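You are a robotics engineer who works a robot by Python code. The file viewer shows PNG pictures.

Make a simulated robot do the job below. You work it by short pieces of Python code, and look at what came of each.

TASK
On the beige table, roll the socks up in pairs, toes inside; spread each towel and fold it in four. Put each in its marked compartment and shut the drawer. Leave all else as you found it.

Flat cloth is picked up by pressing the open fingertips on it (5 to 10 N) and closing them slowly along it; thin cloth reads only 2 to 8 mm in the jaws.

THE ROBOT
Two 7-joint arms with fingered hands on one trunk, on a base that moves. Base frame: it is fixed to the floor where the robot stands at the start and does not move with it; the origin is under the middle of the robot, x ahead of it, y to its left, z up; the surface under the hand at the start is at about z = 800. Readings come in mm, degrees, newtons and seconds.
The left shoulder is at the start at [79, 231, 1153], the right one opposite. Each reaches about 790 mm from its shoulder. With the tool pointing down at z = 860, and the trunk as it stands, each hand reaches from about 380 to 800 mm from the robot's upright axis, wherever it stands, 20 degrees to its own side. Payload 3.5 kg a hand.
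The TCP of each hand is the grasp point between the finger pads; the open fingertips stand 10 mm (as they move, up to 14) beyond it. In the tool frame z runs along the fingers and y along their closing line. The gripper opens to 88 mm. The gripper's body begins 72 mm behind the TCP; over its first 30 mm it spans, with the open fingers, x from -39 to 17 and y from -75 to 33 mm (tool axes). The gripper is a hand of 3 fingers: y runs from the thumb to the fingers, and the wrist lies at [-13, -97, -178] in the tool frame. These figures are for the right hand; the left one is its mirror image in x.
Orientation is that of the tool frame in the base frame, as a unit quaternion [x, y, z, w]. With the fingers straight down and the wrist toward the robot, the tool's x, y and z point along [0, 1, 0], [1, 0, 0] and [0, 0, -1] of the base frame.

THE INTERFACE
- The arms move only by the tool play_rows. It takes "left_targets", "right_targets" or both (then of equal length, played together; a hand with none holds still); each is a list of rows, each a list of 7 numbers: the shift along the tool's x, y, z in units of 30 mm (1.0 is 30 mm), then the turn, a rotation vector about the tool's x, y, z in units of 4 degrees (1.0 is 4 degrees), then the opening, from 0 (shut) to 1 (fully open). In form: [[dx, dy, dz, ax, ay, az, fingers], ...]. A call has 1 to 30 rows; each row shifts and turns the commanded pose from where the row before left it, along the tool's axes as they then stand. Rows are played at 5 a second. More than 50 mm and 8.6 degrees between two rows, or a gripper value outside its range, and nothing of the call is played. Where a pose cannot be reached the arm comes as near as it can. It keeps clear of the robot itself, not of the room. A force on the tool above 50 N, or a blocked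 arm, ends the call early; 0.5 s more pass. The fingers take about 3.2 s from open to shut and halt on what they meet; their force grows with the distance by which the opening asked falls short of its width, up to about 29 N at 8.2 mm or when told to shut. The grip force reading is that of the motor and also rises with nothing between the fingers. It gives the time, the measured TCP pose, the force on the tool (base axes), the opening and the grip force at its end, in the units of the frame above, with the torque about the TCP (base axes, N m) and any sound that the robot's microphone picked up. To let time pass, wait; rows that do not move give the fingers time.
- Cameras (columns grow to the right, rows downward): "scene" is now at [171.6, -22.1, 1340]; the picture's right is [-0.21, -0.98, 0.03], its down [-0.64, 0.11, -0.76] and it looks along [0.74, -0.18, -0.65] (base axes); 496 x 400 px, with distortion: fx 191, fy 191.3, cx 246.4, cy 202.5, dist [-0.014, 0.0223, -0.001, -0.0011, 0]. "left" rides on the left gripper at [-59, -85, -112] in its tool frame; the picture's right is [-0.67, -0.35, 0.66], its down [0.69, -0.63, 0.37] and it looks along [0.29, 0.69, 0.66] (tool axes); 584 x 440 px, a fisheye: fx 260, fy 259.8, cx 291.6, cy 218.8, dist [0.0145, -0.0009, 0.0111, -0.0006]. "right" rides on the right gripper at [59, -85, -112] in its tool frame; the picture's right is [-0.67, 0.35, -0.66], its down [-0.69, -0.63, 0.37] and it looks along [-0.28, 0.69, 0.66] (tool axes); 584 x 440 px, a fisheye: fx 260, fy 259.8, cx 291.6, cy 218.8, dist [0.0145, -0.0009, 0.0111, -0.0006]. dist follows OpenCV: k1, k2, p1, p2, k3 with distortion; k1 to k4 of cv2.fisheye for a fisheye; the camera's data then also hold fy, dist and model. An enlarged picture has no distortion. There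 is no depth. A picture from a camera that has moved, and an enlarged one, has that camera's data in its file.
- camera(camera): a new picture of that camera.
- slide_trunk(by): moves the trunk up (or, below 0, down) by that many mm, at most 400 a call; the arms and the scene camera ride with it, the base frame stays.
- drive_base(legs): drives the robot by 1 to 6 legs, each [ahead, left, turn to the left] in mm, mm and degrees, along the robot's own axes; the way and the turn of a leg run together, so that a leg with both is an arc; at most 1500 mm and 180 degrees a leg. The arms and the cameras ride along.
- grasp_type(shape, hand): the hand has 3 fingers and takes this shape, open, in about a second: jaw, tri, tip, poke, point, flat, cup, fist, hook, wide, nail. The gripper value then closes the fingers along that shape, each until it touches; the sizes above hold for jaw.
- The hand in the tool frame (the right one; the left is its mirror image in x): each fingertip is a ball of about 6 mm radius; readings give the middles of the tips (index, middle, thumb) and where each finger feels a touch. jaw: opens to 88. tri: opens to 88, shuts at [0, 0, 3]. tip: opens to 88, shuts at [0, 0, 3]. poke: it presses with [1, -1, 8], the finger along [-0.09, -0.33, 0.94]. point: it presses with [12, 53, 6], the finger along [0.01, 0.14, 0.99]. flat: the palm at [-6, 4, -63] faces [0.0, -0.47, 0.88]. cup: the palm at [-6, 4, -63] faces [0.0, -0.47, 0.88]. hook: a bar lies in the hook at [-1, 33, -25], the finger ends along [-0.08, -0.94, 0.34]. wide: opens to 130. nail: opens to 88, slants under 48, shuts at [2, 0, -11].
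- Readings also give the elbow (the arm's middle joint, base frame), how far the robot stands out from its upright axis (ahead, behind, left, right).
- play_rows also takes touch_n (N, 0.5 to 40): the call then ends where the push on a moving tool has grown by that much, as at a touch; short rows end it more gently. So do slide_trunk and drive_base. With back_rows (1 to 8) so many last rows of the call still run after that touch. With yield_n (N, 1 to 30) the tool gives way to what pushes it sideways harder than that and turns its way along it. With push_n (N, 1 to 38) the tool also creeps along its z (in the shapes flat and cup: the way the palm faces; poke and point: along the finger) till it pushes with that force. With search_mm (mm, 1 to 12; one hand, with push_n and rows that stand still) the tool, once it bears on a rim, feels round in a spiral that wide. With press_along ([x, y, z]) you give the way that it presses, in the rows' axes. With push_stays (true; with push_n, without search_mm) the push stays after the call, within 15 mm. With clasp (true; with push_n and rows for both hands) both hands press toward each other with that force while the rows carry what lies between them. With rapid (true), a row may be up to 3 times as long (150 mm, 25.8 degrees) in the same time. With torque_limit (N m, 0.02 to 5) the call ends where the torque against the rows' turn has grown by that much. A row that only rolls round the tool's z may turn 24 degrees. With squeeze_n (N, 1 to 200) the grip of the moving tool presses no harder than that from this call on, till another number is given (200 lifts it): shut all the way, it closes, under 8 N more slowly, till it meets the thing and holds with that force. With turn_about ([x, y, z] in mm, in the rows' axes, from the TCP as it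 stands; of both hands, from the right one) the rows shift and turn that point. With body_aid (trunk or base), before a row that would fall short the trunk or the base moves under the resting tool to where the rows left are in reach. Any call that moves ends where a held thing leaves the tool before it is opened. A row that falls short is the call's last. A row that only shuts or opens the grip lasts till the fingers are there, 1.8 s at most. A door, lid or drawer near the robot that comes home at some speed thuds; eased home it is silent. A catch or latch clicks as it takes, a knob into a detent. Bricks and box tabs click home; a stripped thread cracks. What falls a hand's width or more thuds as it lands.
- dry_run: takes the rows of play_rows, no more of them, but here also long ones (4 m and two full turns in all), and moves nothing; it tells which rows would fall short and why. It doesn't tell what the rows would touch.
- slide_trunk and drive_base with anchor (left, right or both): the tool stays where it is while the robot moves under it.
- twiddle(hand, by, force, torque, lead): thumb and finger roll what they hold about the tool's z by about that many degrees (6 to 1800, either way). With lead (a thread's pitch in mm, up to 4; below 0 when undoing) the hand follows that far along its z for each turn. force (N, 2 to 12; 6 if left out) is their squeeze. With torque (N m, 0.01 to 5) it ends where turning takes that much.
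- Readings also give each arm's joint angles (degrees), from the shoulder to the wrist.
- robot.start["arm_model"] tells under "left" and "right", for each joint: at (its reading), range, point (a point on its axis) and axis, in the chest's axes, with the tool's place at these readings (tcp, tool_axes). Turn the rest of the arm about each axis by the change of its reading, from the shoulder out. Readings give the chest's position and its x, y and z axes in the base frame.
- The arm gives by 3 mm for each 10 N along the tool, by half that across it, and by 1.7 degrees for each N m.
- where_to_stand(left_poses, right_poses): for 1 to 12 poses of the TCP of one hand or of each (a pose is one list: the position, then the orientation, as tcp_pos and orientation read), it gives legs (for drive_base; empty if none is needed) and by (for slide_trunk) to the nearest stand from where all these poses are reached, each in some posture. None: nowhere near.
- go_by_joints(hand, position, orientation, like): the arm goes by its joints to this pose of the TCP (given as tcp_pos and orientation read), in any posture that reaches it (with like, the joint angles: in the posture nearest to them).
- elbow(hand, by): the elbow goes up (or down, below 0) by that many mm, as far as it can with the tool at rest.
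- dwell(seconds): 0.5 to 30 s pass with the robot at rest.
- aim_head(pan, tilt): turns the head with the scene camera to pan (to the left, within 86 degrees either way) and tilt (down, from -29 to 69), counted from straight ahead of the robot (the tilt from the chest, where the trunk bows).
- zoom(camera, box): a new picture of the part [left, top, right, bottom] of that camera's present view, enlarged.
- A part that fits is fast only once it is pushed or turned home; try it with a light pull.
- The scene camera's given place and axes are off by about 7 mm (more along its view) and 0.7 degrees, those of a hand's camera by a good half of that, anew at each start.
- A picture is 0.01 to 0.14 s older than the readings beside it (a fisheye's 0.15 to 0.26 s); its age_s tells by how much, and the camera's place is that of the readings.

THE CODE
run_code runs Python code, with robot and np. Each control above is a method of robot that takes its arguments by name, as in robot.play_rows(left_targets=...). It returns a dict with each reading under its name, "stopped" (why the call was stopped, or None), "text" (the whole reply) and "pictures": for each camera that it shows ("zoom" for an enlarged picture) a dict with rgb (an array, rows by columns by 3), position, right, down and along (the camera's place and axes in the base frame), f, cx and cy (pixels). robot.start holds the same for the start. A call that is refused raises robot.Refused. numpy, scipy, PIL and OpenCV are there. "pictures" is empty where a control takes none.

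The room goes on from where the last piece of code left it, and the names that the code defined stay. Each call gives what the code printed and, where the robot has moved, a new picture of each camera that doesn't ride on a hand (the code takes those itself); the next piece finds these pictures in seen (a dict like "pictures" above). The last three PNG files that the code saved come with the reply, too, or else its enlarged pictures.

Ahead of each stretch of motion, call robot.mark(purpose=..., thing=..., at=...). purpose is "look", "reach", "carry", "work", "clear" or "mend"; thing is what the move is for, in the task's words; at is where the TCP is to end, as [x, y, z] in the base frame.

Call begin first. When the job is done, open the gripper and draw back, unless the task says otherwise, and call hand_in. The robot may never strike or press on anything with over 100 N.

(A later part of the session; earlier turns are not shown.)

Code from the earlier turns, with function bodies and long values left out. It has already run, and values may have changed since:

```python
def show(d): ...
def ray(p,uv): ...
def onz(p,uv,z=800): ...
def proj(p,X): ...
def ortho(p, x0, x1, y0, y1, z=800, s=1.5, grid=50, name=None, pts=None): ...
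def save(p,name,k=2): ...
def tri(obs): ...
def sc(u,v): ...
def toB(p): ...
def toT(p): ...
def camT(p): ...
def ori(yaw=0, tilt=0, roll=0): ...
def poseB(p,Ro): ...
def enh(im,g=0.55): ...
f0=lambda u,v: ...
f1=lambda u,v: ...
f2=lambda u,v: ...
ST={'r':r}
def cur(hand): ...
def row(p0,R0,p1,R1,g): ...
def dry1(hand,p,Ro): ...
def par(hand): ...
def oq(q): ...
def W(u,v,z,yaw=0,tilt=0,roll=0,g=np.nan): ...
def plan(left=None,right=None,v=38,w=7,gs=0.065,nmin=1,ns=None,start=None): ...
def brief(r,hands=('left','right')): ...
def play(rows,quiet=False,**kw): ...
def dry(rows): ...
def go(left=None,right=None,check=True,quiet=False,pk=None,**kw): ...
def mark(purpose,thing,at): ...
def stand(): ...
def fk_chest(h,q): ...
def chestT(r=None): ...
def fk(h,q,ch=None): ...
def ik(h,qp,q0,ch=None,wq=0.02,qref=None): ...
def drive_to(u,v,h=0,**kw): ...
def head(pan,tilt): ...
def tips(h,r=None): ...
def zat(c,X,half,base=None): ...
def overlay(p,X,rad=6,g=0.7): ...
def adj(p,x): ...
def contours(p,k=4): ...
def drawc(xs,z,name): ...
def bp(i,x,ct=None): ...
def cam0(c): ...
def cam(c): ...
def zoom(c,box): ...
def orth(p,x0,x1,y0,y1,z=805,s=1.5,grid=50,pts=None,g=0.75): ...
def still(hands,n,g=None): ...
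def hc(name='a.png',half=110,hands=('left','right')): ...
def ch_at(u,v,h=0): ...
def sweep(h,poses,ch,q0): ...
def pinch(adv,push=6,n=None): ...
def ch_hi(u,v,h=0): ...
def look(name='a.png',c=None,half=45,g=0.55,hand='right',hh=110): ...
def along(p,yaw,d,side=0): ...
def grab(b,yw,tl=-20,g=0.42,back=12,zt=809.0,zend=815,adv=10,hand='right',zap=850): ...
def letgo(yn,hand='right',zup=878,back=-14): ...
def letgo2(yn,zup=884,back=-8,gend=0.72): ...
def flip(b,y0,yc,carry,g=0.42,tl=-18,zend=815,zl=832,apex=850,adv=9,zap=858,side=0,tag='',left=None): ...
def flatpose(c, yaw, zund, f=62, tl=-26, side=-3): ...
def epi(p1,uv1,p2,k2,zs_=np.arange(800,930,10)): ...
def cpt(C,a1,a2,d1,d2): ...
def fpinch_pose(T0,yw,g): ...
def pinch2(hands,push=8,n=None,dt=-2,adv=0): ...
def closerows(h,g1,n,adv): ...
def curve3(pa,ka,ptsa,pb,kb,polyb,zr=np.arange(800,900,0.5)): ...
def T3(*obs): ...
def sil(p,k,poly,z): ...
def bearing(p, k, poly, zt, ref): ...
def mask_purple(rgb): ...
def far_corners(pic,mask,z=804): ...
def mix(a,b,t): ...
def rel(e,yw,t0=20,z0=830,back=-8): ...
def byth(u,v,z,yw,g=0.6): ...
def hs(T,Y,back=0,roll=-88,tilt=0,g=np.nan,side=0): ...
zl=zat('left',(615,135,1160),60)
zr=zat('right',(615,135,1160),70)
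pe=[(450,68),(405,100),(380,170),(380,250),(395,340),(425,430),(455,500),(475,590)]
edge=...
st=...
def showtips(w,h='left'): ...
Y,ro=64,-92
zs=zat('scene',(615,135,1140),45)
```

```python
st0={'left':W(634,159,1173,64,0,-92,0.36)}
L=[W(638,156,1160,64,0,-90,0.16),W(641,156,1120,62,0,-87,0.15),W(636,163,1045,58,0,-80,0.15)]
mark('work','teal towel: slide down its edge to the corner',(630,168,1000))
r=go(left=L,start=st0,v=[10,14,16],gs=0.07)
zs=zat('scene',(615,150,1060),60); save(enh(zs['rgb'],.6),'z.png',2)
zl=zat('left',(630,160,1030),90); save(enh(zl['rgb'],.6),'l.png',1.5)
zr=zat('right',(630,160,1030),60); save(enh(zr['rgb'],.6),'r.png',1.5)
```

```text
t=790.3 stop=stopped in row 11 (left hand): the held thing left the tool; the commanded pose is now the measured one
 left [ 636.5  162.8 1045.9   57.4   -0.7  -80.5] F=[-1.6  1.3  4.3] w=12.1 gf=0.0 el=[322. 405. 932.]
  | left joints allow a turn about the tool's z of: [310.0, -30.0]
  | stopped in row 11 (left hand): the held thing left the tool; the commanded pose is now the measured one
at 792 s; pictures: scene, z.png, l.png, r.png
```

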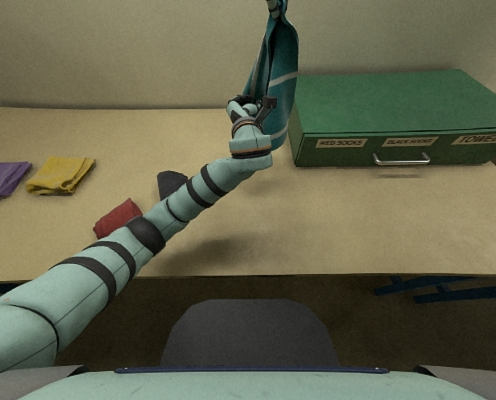

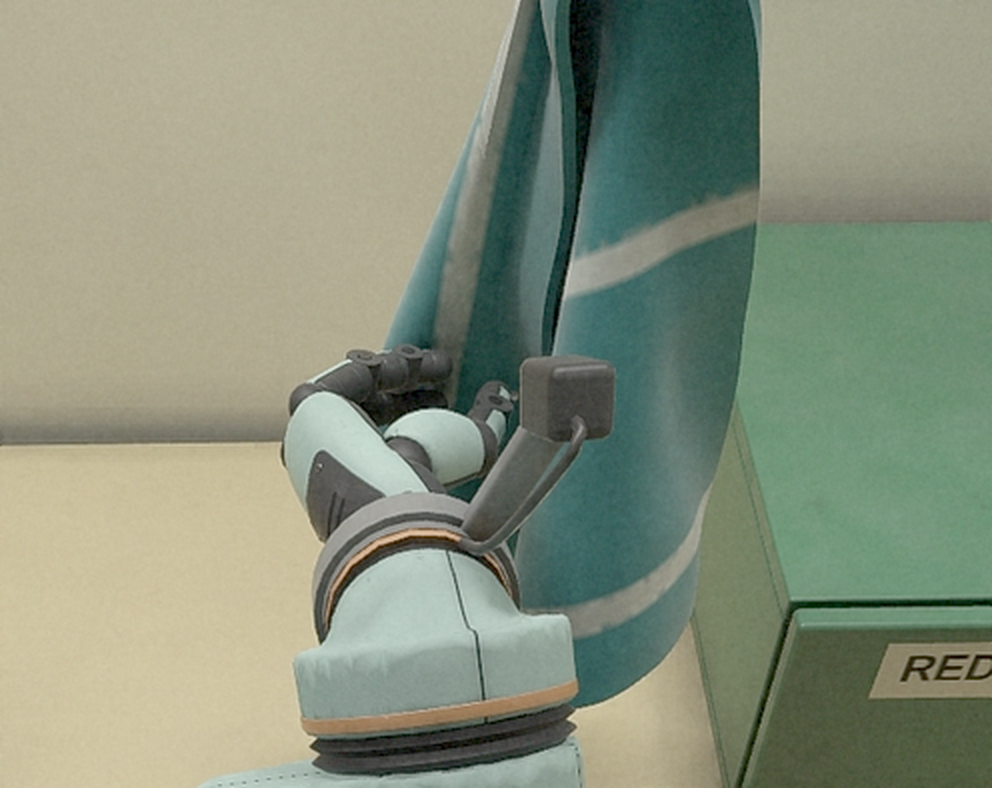

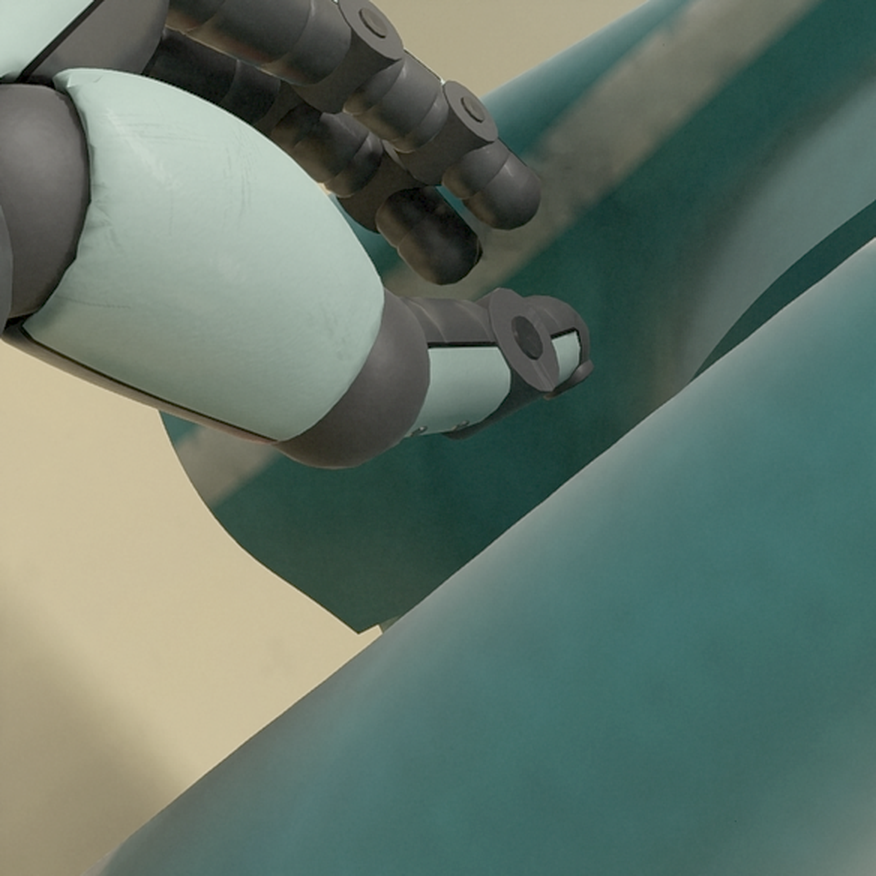

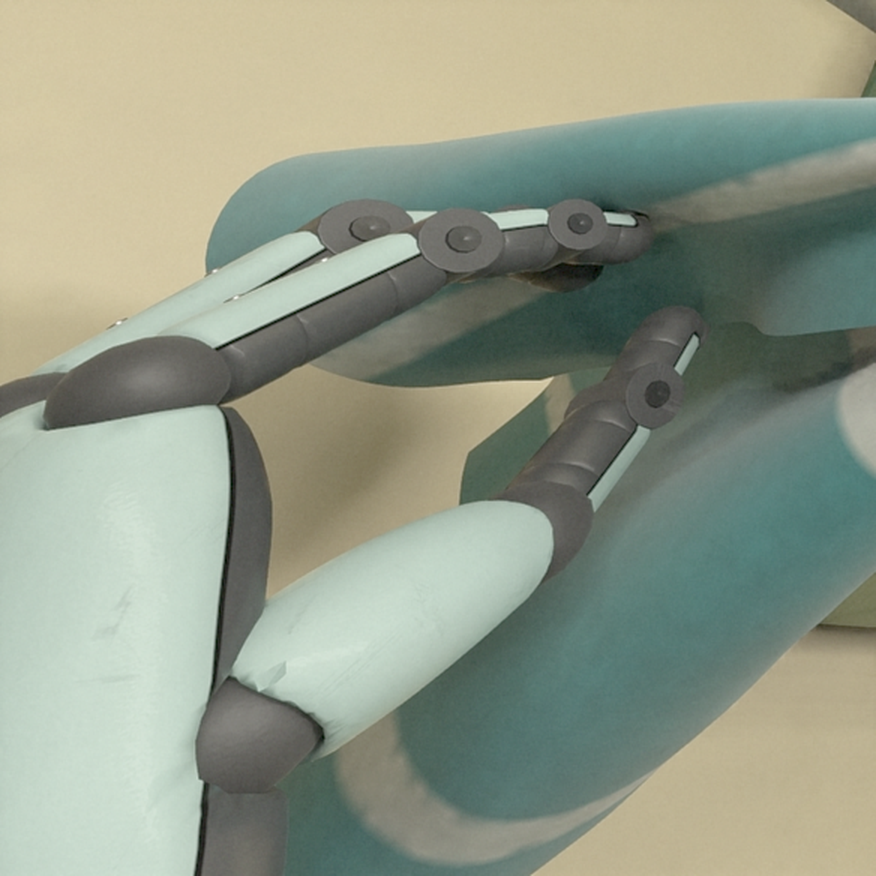

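```python
print('G3'); G3=T3((zl,1.5,(358,632)),(zr,1.5,(552,377)))
print('stripe end'); S3=T3((zl,1.5,(200,480)),(zr,1.5,(362,378)))
print(tips('left'))
edge=curve3(zr,1.5,[(552,377),(620,368),(700,335),(750,323),(775,335),(875,326)],zs,2,[(562,0),(566,100),(572,200),(560,280),(548,350),(530,450),(515,540),(505,600)],zr=np.arange(950,1200,.5))
print((proj(zl,edge)*1.5).round())
edge=curve3(zs,2,[(562,0),(566,100),(572,200),(560,280),(548,345)],zl,1.5,[(690,382),(740,325),(800,270),(876,215),(1000,130),(1150,30)],zr=np.arange(950,1200,.5))
print((proj(zr,edge)*1.5).round())
T3((zs,2,(568,285)),(zr,1.5,(850,400)))
T3((zs,2,(600,612)),(zr,1.5,(375,775)))
```

```text
G3
[649.6 142.  961.5] [2.4 2.4]
stripe end
[635.8 180.6 970.6] [2.3 2.3]
[[ 645.7  171.5 1050. ]
 [ 644.3  172.1 1037.3]
 [ 631.   151.  1045.6]]
(552, 377) [653.3 138.3 956.5] 0.4
(620, 368) [644.  136.5 994.5] 0.5
(700, 335) [ 643.7  133.9 1025.5] 0.6
(750, 323) [ 639.6  133.  1047.5] 0.9
(775, 335) [ 631.5  132.7 1061.5] 0.6
(875, 326) [ 620.7  131.1 1100. ] 0.2
[[381. 652.]
 [474. 577.]
 [594. 484.]
 [679. 414.]
 [729. 377.]
 [943. 207.]]
(562, 0) [1151.2   81.1 1004. ] 0.4
(566, 100) [ 792.6  114.6 1084.5] 0.3
(572, 200) [ 607.   131.5 1127. ] 2.1
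(560, 280) [ 570.6  137.5 1121. ] 0.8
(548, 345) [ 555.9  141.2 1109.5] 0.7
[[1033. -239.]
 [1002.  -45.]
 [ 945.  344.]
 [ 845.  551.]
 [ 744.  677.]]
[ 603.2  131.8 1102.6] [1.3 1.3]
[ 562.5  126.7 1000.3] [15.5 15.5]
at 792 s; pictures: none, as the robot has not moved
```

```python
mark('mend','teal towel edge',(630,158,1160))
r=go(left=[W(598,176,1075,58,0,-82,0.25),W(575,172,1160,62,0,-88,0.38)],v=[20,24])
zs=zat('scene',(615,135,1150),38); save(enh(zs['rgb'],.6),'z.png',2)
zl=zat('left',(615,135,1150),65); save(enh(zl['rgb'],.6),'l.png',1.5)
zr=zat('right',(615,135,1140),70); save(enh(zr['rgb'],.6),'r.png',1.5)
```

```text
t=794.0 stop=None
 left [ 575.4  171.9 1160.7   68.     6.1  -88. ] F=[-2.4  2.1  2.8] w=31.9 gf=0.1 el=[326. 361. 946.]
  | left joints allow a turn about the tool's z of: [250.0, -20.0]
at 796 s; pictures: scene, z.png, l.png, r.png
```

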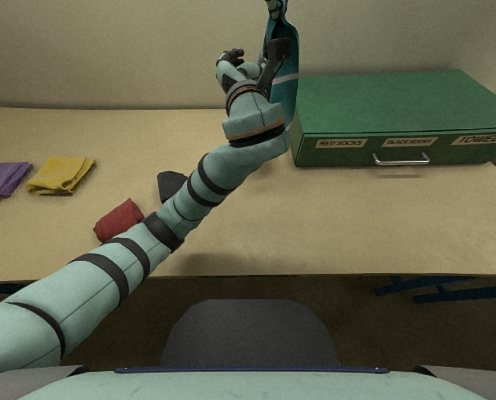

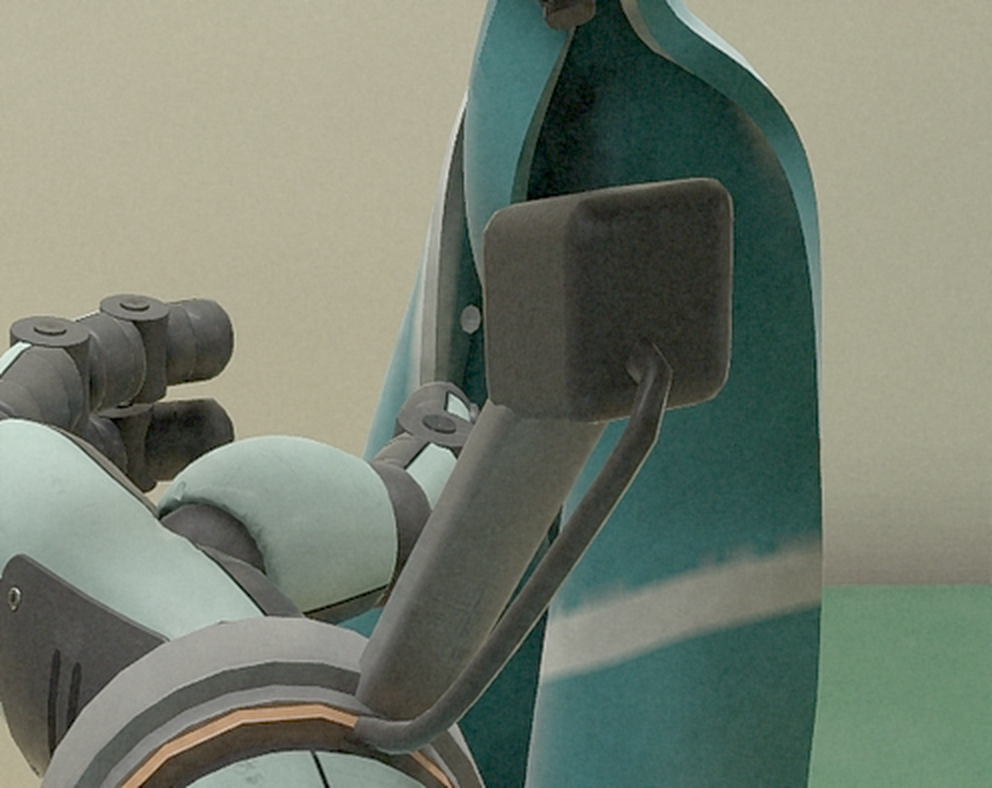

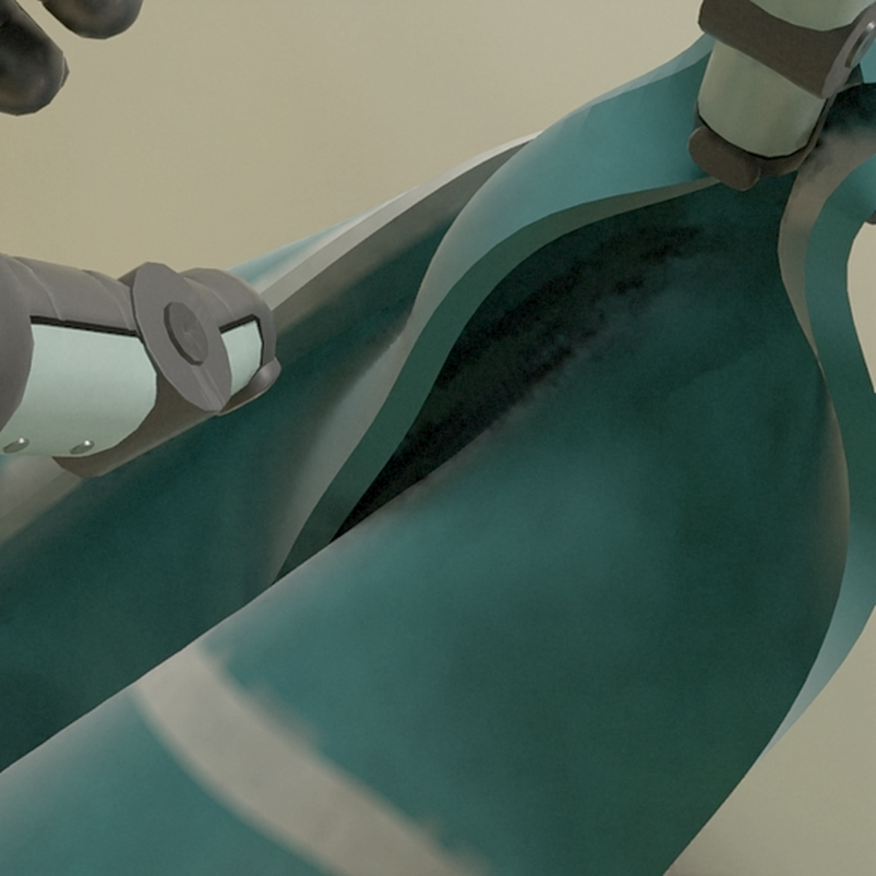

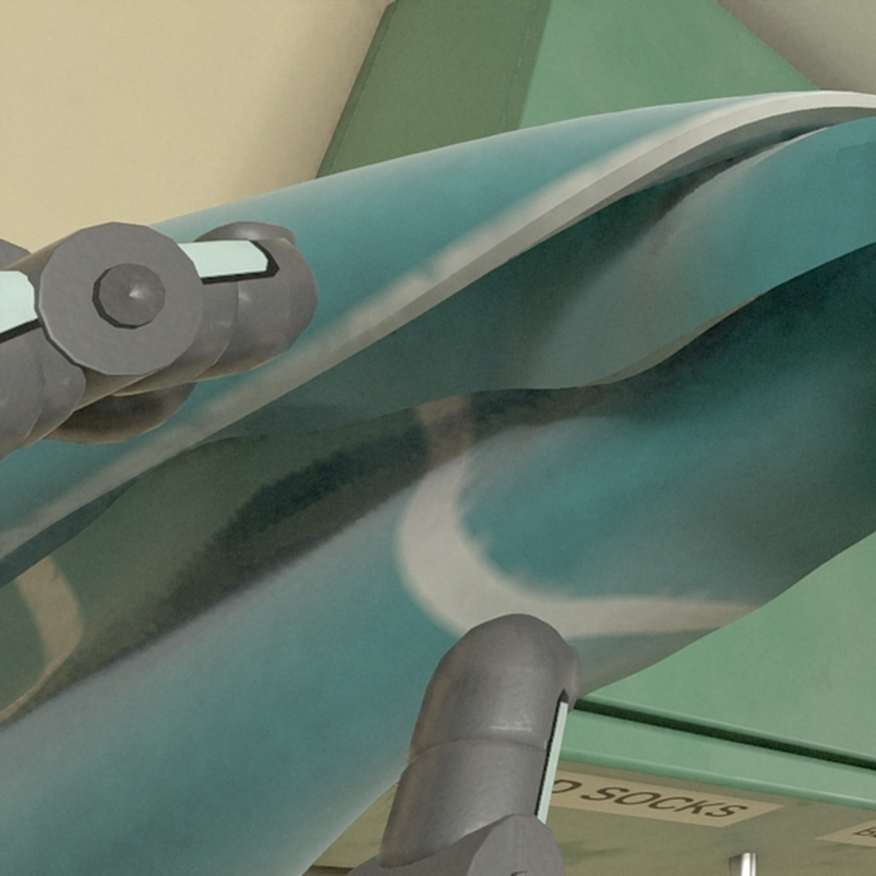

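```python
edge=curve3(zl,1.5,[(700,183),(600,205),(530,238),(470,292),(425,365),(385,440),(335,505),(295,565)],zr,1.5,[(1050,170),(876,240),(790,280),(720,320),(660,358),(600,383),(500,390),(430,402),(330,428),(210,440)],zr=np.arange(1050,1230,.5))
print((proj(zs,edge)*2).round())
st=curve3(zl,1.5,[(480,165),(400,215),(300,285)],zr,1.5,[(876,100),(790,105),(690,140),(560,215),(430,285),(300,350)],zr=np.arange(1050,1230,.5))
print((proj(zs,st)*2).round())
T3((zs,2,(548,650)),(zl,1.5,(160,665)),(zr,1.5,(420,520)))
print(ST['r']['right_width'],tips('right'))
```

```text
(700, 183) [ 612.3  130.3 1197.5] 5.3
(600, 205) [ 606.9  135.9 1188. ] 2.0
(530, 238) [ 604.6  138.2 1179.5] 0.9
(470, 292) [ 604.   137.9 1169.5] 2.8
(425, 365) [ 606.1  134.5 1158. ] 1.5
(385, 440) [ 610.   130.2 1145.5] 1.7
(335, 505) [ 616.8  127.  1130.5] 2.2
(295, 565) [ 621.9  123.5 1117. ] 1.8
[[557.  68.]
 [520. 153.]
 [503. 220.]
 [500. 292.]
 [511. 363.]
 [526. 432.]
 [531. 505.]
 [539. 567.]]
(480, 165) [ 626.7  148.  1175. ] 1.1
(400, 215) [ 623.8  149.9 1162.5] 1.5
(300, 285) [ 620.8  151.6 1145.5] 1.8
[[437. 204.]
 [423. 295.]
 [410. 409.]]
[ 603.8  124.5 1106.8] [3.5 4.6 1.4]
1.5 [[ 626.3  126.  1212.8]
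 [ 613.   116.8 1215.5]
 [ 611.6  128.6 1208.9]]
at 796 s; pictures: none, as the robot has not moved
```

```python
st0={'left':W(575,172,1160,62,0,-88,0.38)}
r=go(left=[W(580,158,1166,66,0,-89,0.36)],right=[W(615,123,1215,-44,-25,-12)],start=st0,w=5)
zl=zat('left',(620,130,1160),60); save(enh(zl['rgb'],.6),'l.png',1.5)
zr=zat('right',(620,130,1150),70); save(enh(zr['rgb'],.6),'r.png',1.5)
zs=zat('scene',(615,135,1160),38); save(enh(zs['rgb'],.6),'z.png',2)
```

```text
t=799.8 stop=None
 left [ 580.3  158.8 1166.    66.6    0.5  -89.1] F=[-3.2  3.3  2.3] w=31.2 gf=0.1 el=[332. 344. 958.]
 right [ 615.5  123.2 1215.5  -44.   -25.   -11.8] F=[-0.4  0.3 -0.1] w=1.3 gf=29.0 el=[ 345.    5. 1311.]
  | left joints allow a turn about the tool's z of: [240.0, -10.0]
  | right joints allow a turn about the tool's z of: [20.0, -130.0]
at 802 s; pictures: scene, l.png, r.png, z.png
```

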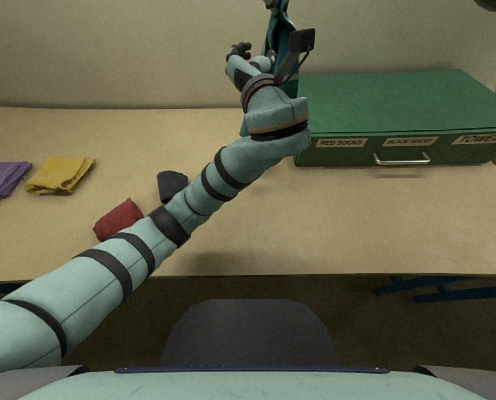

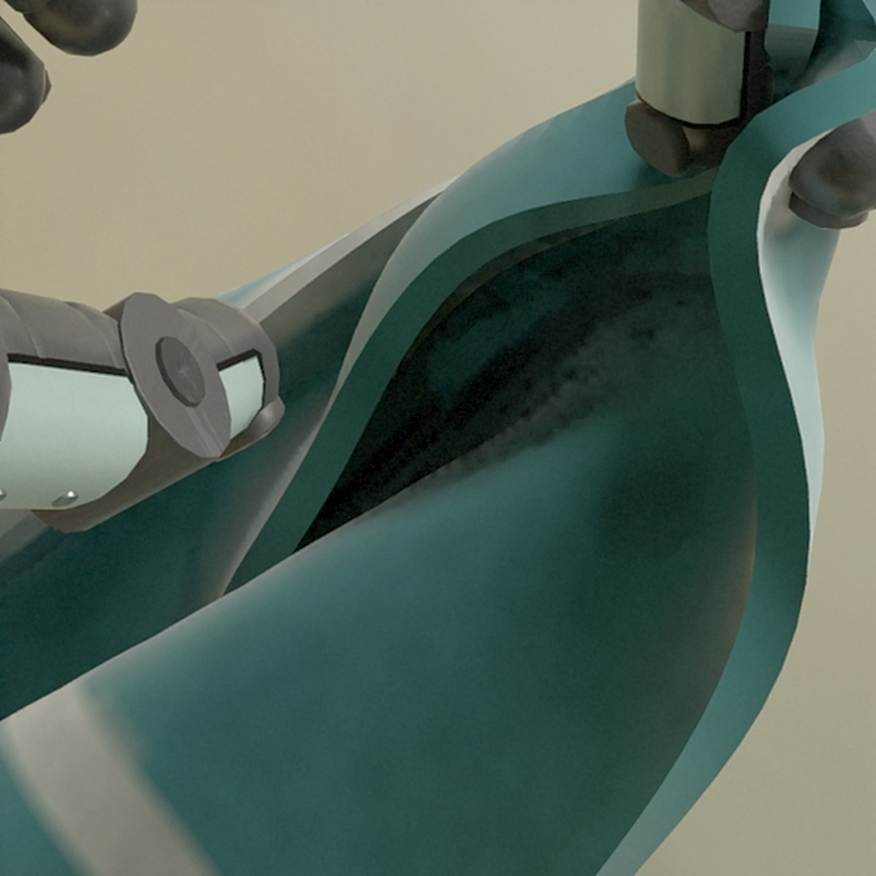

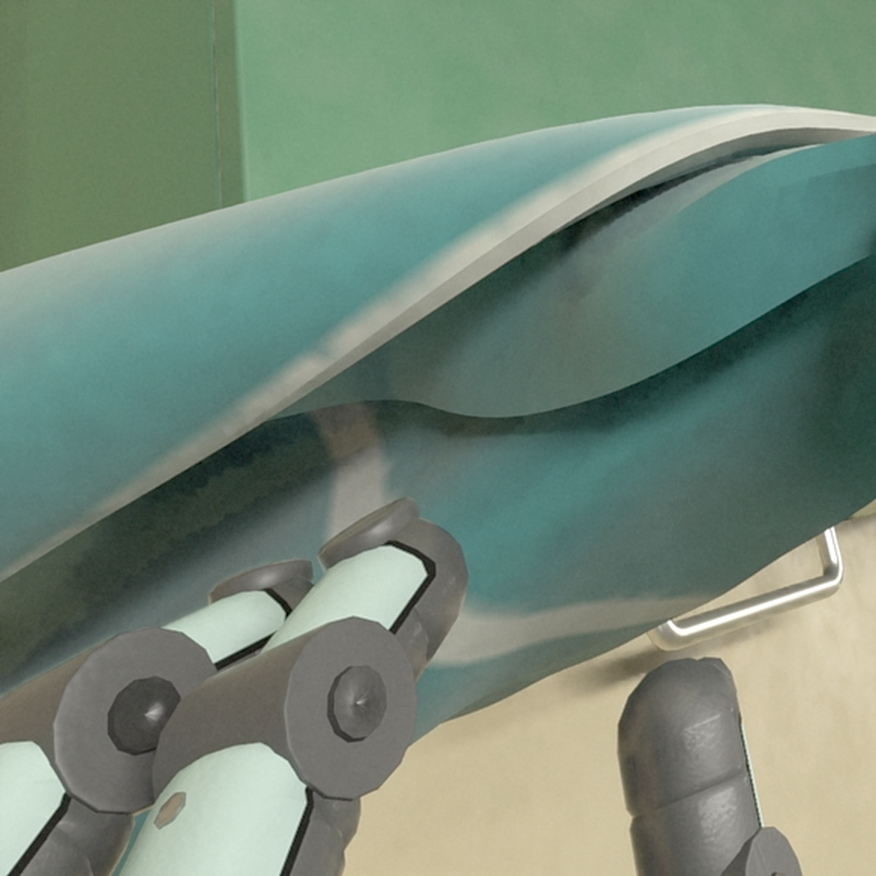

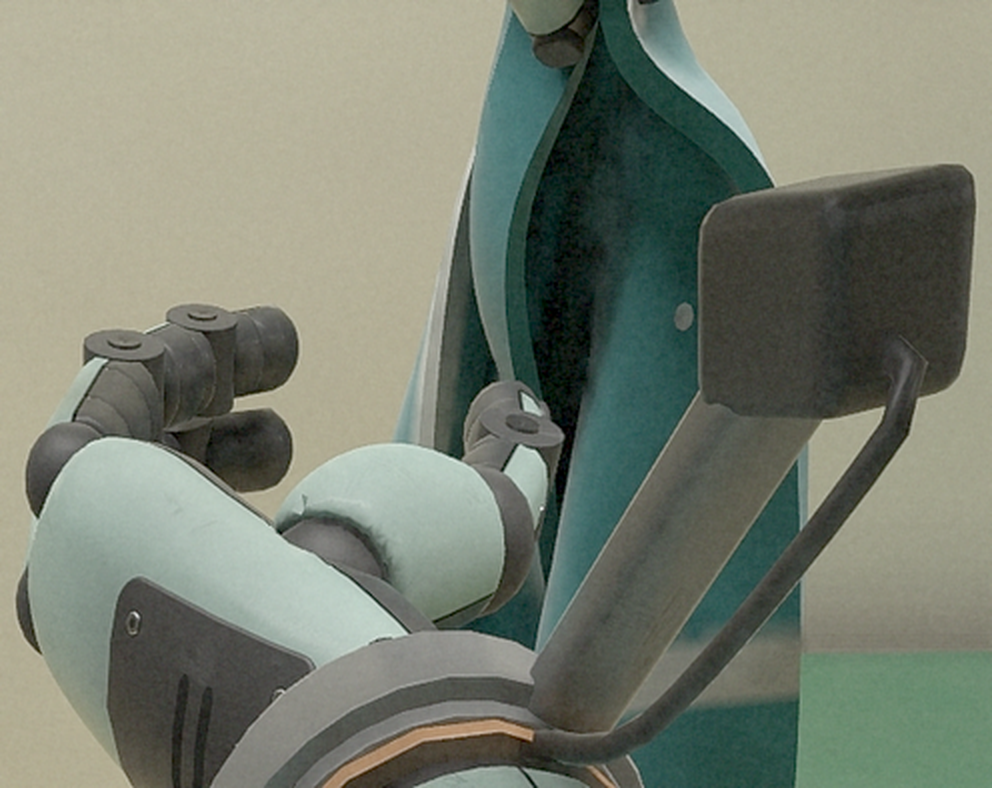

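```python
edge=curve3(zl,1.5,[(600,205),(520,228),(455,268),(400,330),(355,400),(310,480),(275,550)],zr,1.5,[(1000,180),(876,256),(780,308),(700,355),(620,392),(540,414),(480,416),(420,403),(350,403),(280,417)],zr=np.arange(1050,1230,.5))
print((proj(zs,edge)*2).round())
st=curve3(zl,1.5,[(430,200),(350,250),(280,300)],zr,1.5,[(876,120),(770,112),(670,140),(550,210),(420,295),(290,380)],zr=np.arange(1050,1230,.5))
print((proj(zs,st)*2).round())
for uv in [(620,250),(595,350),(570,480)]:
    X=[onz(zs,np.array(uv)/2,z)[0] for z in np.arange(1100,1200,1.)]; X=np.array(X); i=np.argmin(abs(X[:,0]-618)); print(uv,X[i].round(1))
print(tips('left'))
```

```text
(600, 205) [ 612.7  130.5 1194. ] 7.4
(520, 228) [ 609.3  133.8 1186.5] 6.8
(455, 268) [ 609.2  135.  1178. ] 1.1
(400, 330) [ 609.3  133.7 1168.5] 2.8
(355, 400) [ 610.7  131.1 1158.5] 3.9
(310, 480) [ 614.1  127.6 1146.5] 1.6
(275, 550) [ 616.9  124.  1136. ] 2.3
[[545. 152.]
 [522. 217.]
 [510. 280.]
 [512. 347.]
 [519. 410.]
 [530. 479.]
 [540. 536.]]
(430, 200) [ 632.4  144.1 1174. ] 3.2
(350, 250) [ 629.7  145.6 1162.5] 4.0
(280, 300) [ 629.1  146.6 1151. ] 3.9
[[446. 258.]
 [434. 342.]
 [425. 417.]]
(620, 250) [ 618.9  115.  1179. ]
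(595, 350) [ 617.8  117.5 1165. ]
(570, 480) [ 617.4  119.5 1145. ]
[[ 592.   177.1 1171. ]
 [ 591.9  178.1 1157.1]
 [ 574.   137.8 1166.3]]
at 802 s; pictures: none, as the robot has not moved
```

```python
st0={'left':W(580.3,158.8,1166,66,0,-89,0.36)}
r=go(left=[W(602,144,1172,66,0,-89,0.36),W(618,144,1172,66,0,-89,0.36),W(635,147,1170,66,0,-89,0.36)],start=st0,v=[12,9,9])
st0={'left':W(635,147,1170,66,0,-89,0.36)}
r=go(left=[W(633,142,1163,66,0,-89,0.0),W(633,142,1163,66,0,-89,0.0)],start=st0,gs=0.05,ns=[0,4],pk=dict(squeeze_n=2))
print(r['text'])
hc('a.png',80)
```

```text
t=803.9 stop=None
 left [ 635.1  146.9 1169.9   57.9   -8.2  -89.2] F=[-4.   2.4  3.3] w=31.2 gf=0.0 el=[350. 342. 985.]
  | left joints allow a turn about the tool's z of: [220.0, -20.0]
t=806.8 stop=None
 left [ 633.1  141.7 1163.    63.4   -2.6  -89.2] F=[-2.5  2.   4.8] w=6.4 gf=2.2 el=[347. 340. 982.]
  | left_mean force: [-2.2, 2.32, 4.78]
  | right_mean force: [-0.04, 1.12, -1.05]
  | left joints allow a turn about the tool's z of: [220.0, -20.0]
clock: 806.8
left_tcp_pos: [646.3, 56.7, 1163.0]
left_orientation: [0.194, 0.685, -0.191, 0.676]
left_ft_force: [-2.2, 2.3, 4.8]
left_mean force: [-2.2, 2.32, 4.78]
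left_moment: [0.37, 0.91, -0.54]
left_width: 6.4
left_grasp_force: 2.2
left_shape: jaw
left_fingertips: [[-5.0, 7.4, 3.9], [8.5, 10.4, 4.4], [-0.5, -11.8, 3.0]]
left_joint angles: [68.1, -0.6, -32.5, 94.3, -7.6, -107.7, 172.5]
left_elbow: [389.0, 291.0, 982.0]
right_tcp_pos: [626.2, 40.5, 1215.4]
right_orientation: [0.91, 0.341, -0.023, 0.237]
right_ft_force: [0.0, 1.2, -1.0]
right_mean force: [-0.04, 1.12, -1.05]
right_moment: [-0.1, -0.21, 0.03]
right_width: 1.3
right_grasp_force: 28.7
right_shape: jaw
right_fingertips: [[6.9, 9.3, 4.1], [-8.1, 2.4, 1.6], [4.0, -5.4, 2.0]]
right_joint angles: [132.3, 23.7, -92.3, 61.1, 121.3, -142.4, 141.2]
right_elbow: [343.0, -41.0, 1311.0]
left joints allow a turn about the tool's z of: [220.0, -20.0]
trunk travel left (down, up): [-209.0, 246.0]
robot x, y, heading: [43.4, 177.4, -8.3]
stands out: [630.0, 260.0, 310.0, 300.0]
chest position: [64.3, 177.5, 1130.5]
chest axes: [[0.9761, -0.1425, -0.1641], [0.1445, 0.9895, 0.0], [0.1623, -0.0238, 0.9864]]
head pan, tilt: [-0.1, 48.1]
at 807 s; pictures: scene, a.png
```

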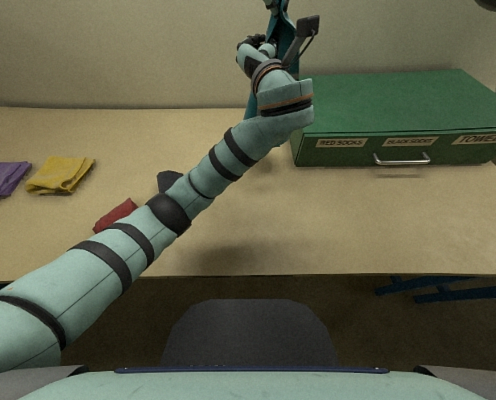

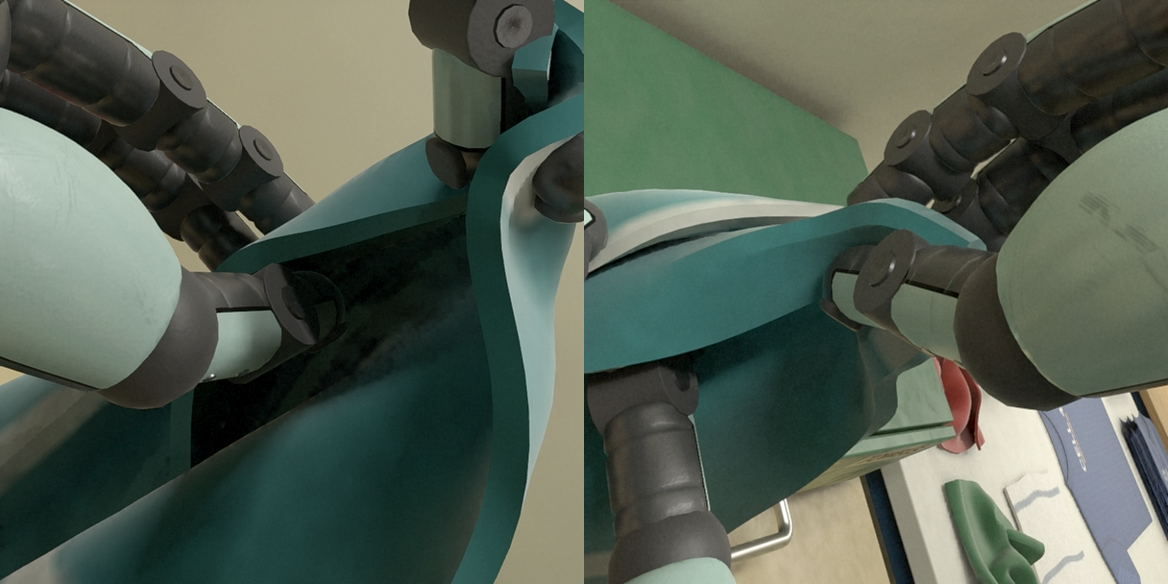

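```python
mark('work','teal towel: slide down its edge to the corner',(640,165,990))
st0={'left':W(633,142,1163,66,0,-89,0.0)}
r=go(left=[W(640,153,1085,62,0,-84,0.0)],start=st0,v=8,pk=dict(touch_n=7))
brief(r,('right',))
zl=zat('left',par('left')[:3],90); zr=zat('right',par('left')[:3],60); zq=zat('right',par('right')[:3],60)
save(np.hstack([enh(zl['rgb'],.6),enh(zr['rgb'],.6)]),'a.png',1); save(enh(zq['rgb'],.6),'b.png',1)
```

```text
t=811.2 stop=None
 left [ 639.3  152.1 1085.2   60.9   -1.1  -84. ] F=[-2.7  2.5  5.6] w=6.2 gf=1.8 el=[330. 375. 946.]
  | left joints allow a turn about the tool's z of: [300.0, -20.0]
t=811.2 stop=None
 right [ 615.4  123.1 1214.9  -44.   -25.1  -11.8] F=[-0.4  1.2 -2.6] w=1.3 gf=28.9 el=[ 345.    5. 1311.]
  | left joints allow a turn about the tool's z of: [300.0, -20.0]
at 812 s; pictures: scene, a.png, b.png
```

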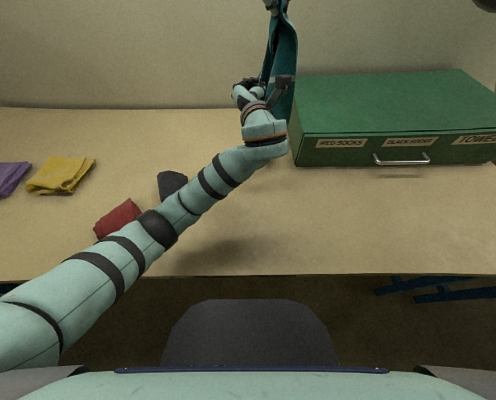

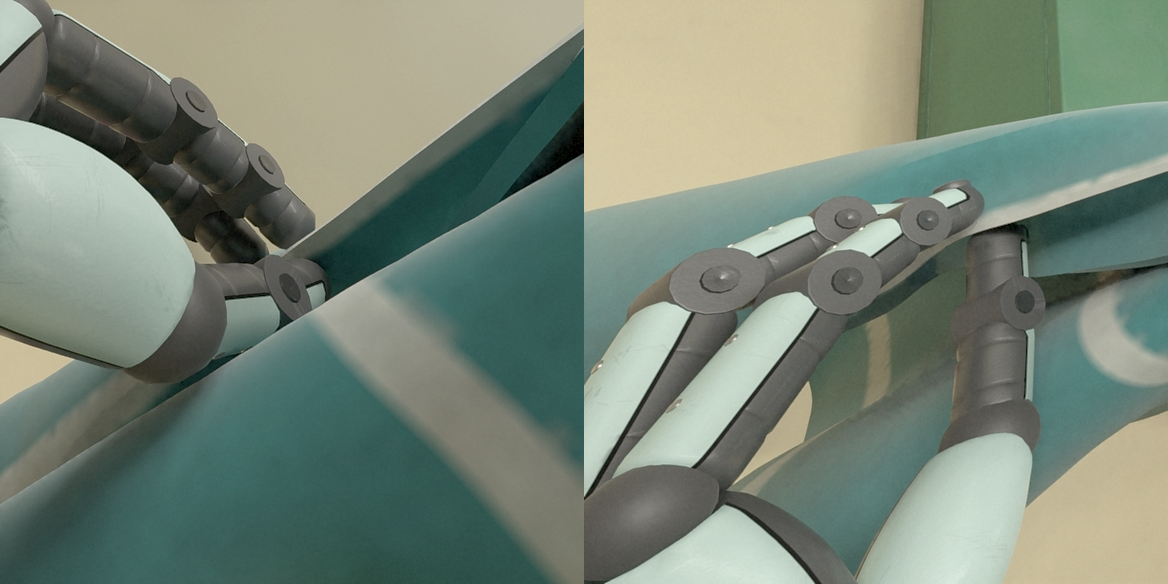

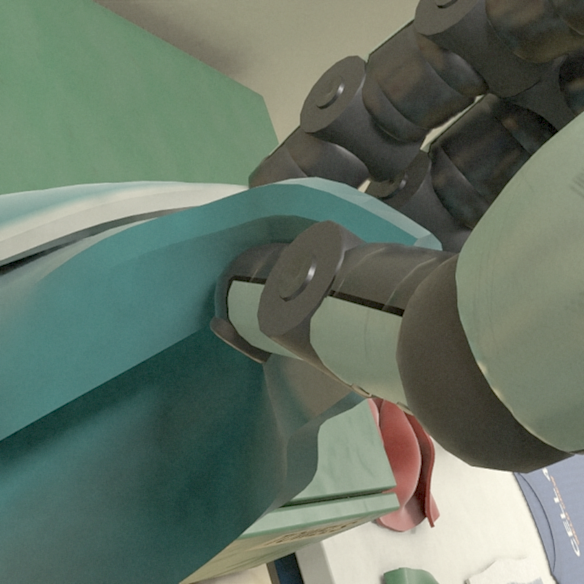

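```python
zl=zat('left',par('left')[:3],45); zr=zat('right',par('left')[:3],32)
save(enh(zl['rgb'],.55),'a.png',1.5); save(enh(zr['rgb'],.55),'b.png',1.5)
zs=zat('scene',(630,140,1100),45); save(enh(zs['rgb'],.6),'z.png',2)
tp=tips('left'); print(tp); print(proj(zl,tp)*1.5, proj(zr,tp)*1.5)
```

```text
[[ 645.5  156.  1089.8]
 [ 645.9  159.3 1075.6]
 [ 636.7  142.6 1085.5]]
[[476.9 313.8]
 [325.9 411. ]
 [515.4 539.4]] [[489.9 308.6]
 [342.1 364.5]
 [619.3 420.8]]
at 816 s; pictures: a.png, b.png, z.png
```

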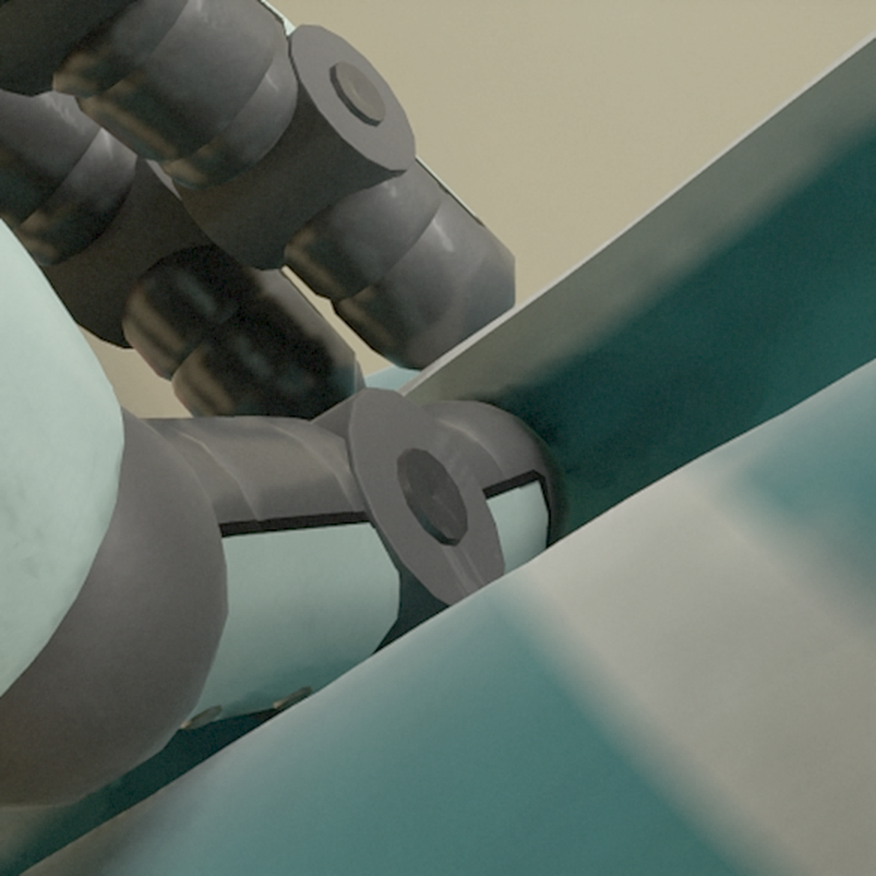

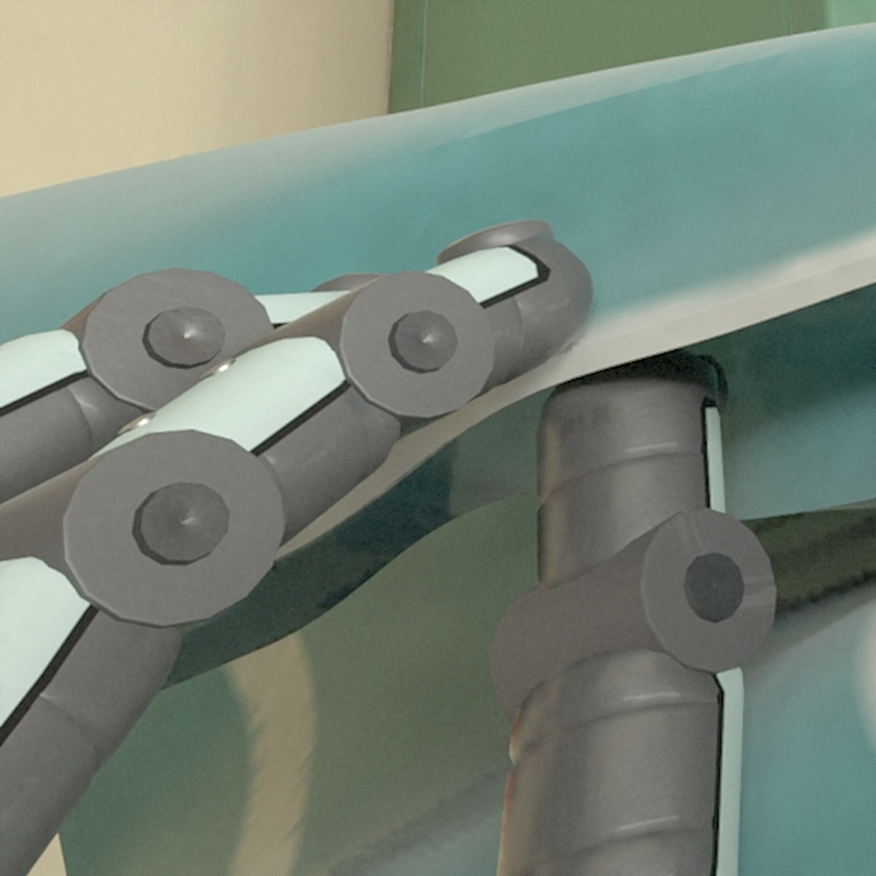

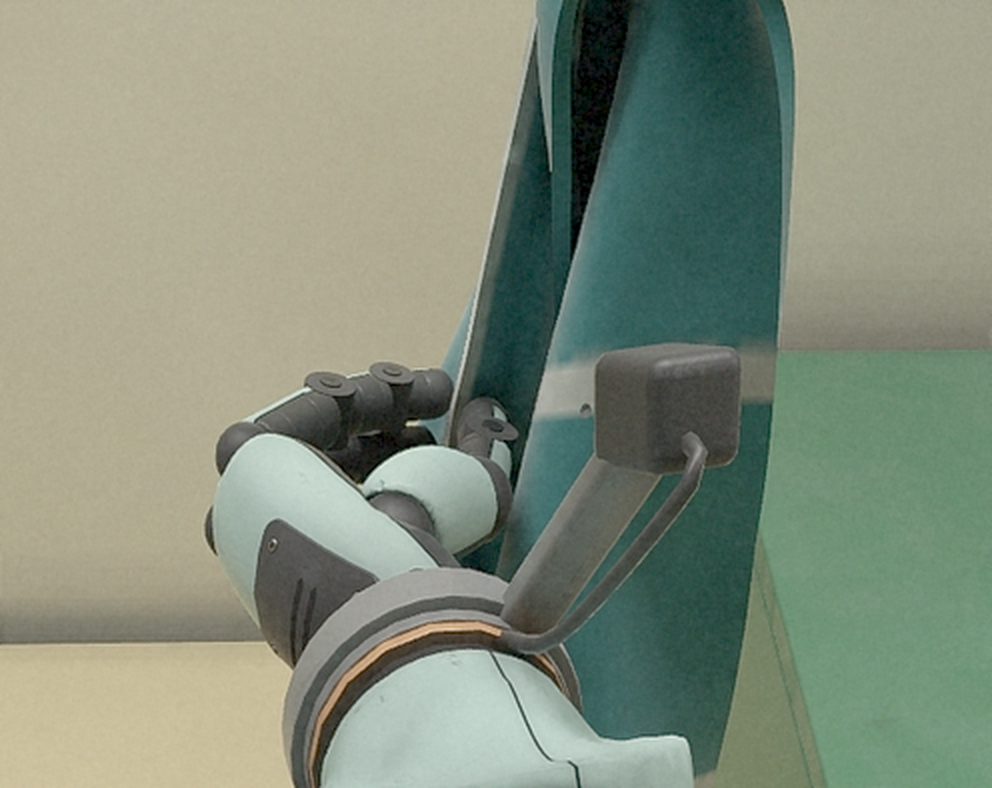

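```python
pl=cam('left'); save(enh(pl['rgb'],.6),'l.png',1.5)
zr=zat('right',(630,160,1000),60); save(enh(zr['rgb'],.55),'b.png',1.5)
for z in (1000,970,940): print(z,proj(pl,(645,175,z))*1.5,proj(zr,(645,175,z))*1.5)
```

```text
1000 [[329.7 469.4]] [[380.6 137.5]]
970 [[307.8 494.7]] [[338.  162.9]]
940 [[289.5 515.6]] [[298.7 186.4]]
at 817 s; pictures: l.png, b.png
```

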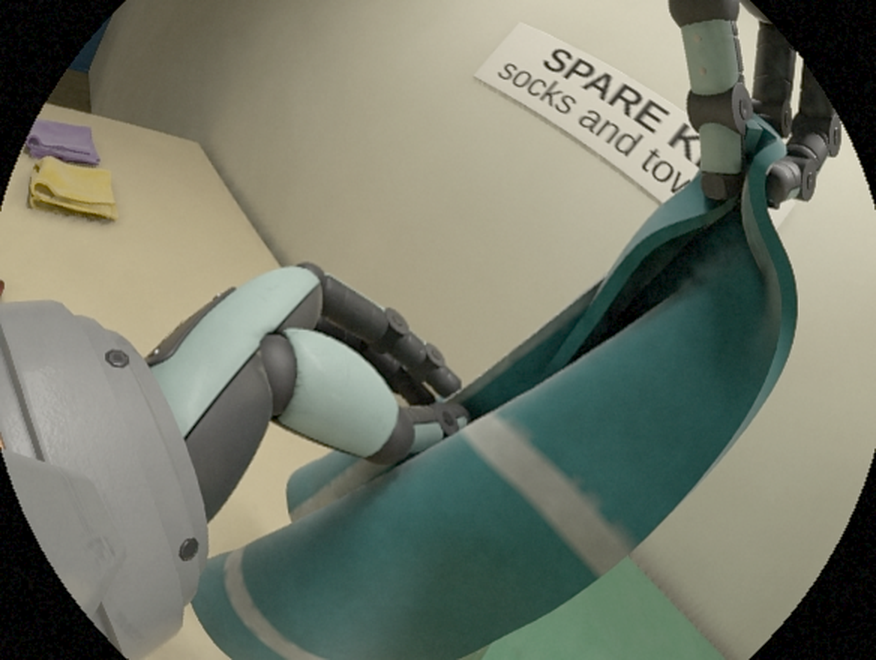

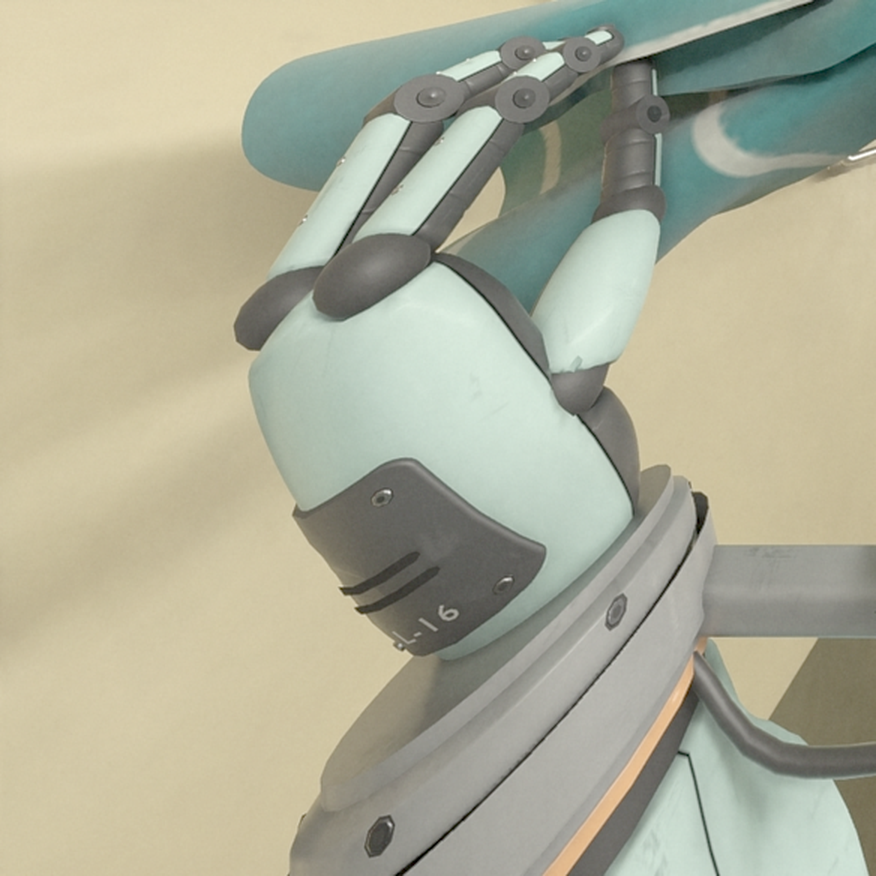

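```python
st0={'left':W(640,153,1085,62,0,-84,0.0)}
r=go(left=[W(656,162,1010,58,0,-78,0.0)],start=st0,v=8,pk=dict(touch_n=7))
brief(r,('right',))
zl=zat('left',par('left')[:3],80); zr=zat('right',par('left')[:3],40)
save(np.hstack([enh(zl['rgb'],.6),enh(zr['rgb'],.6)]),'a.png',1)
```

```text
t=820.9 stop=stopped in row 10 (left hand): the held thing left the tool; the commanded pose is now the measured one
 left [ 656.3  161.9 1009.2   59.     0.8  -78. ] F=[-3.9  2.7  3.6] w=1.3 gf=0.1 el=[323. 407. 932.]
  | left joints allow a turn about the tool's z of: [260.0, -40.0]
  | stopped in row 10 (left hand): the held thing left the tool; the commanded pose is now the measured one
t=820.9 stop=stopped in row 10 (left hand): the held thing left the tool; the commanded pose is now the measured one
 right [ 615.3  123.2 1215.6  -43.9  -25.1  -11.7] F=[-1.2  0.5 -0.5] w=1.3 gf=29.5 el=[ 345.    5. 1311.]
  | left joints allow a turn about the tool's z of: [260.0, -40.0]
  | stopped in row 10 (left hand): the held thing left the tool; the commanded pose is now the measured one
at 821 s; pictures: scene, a.png
```

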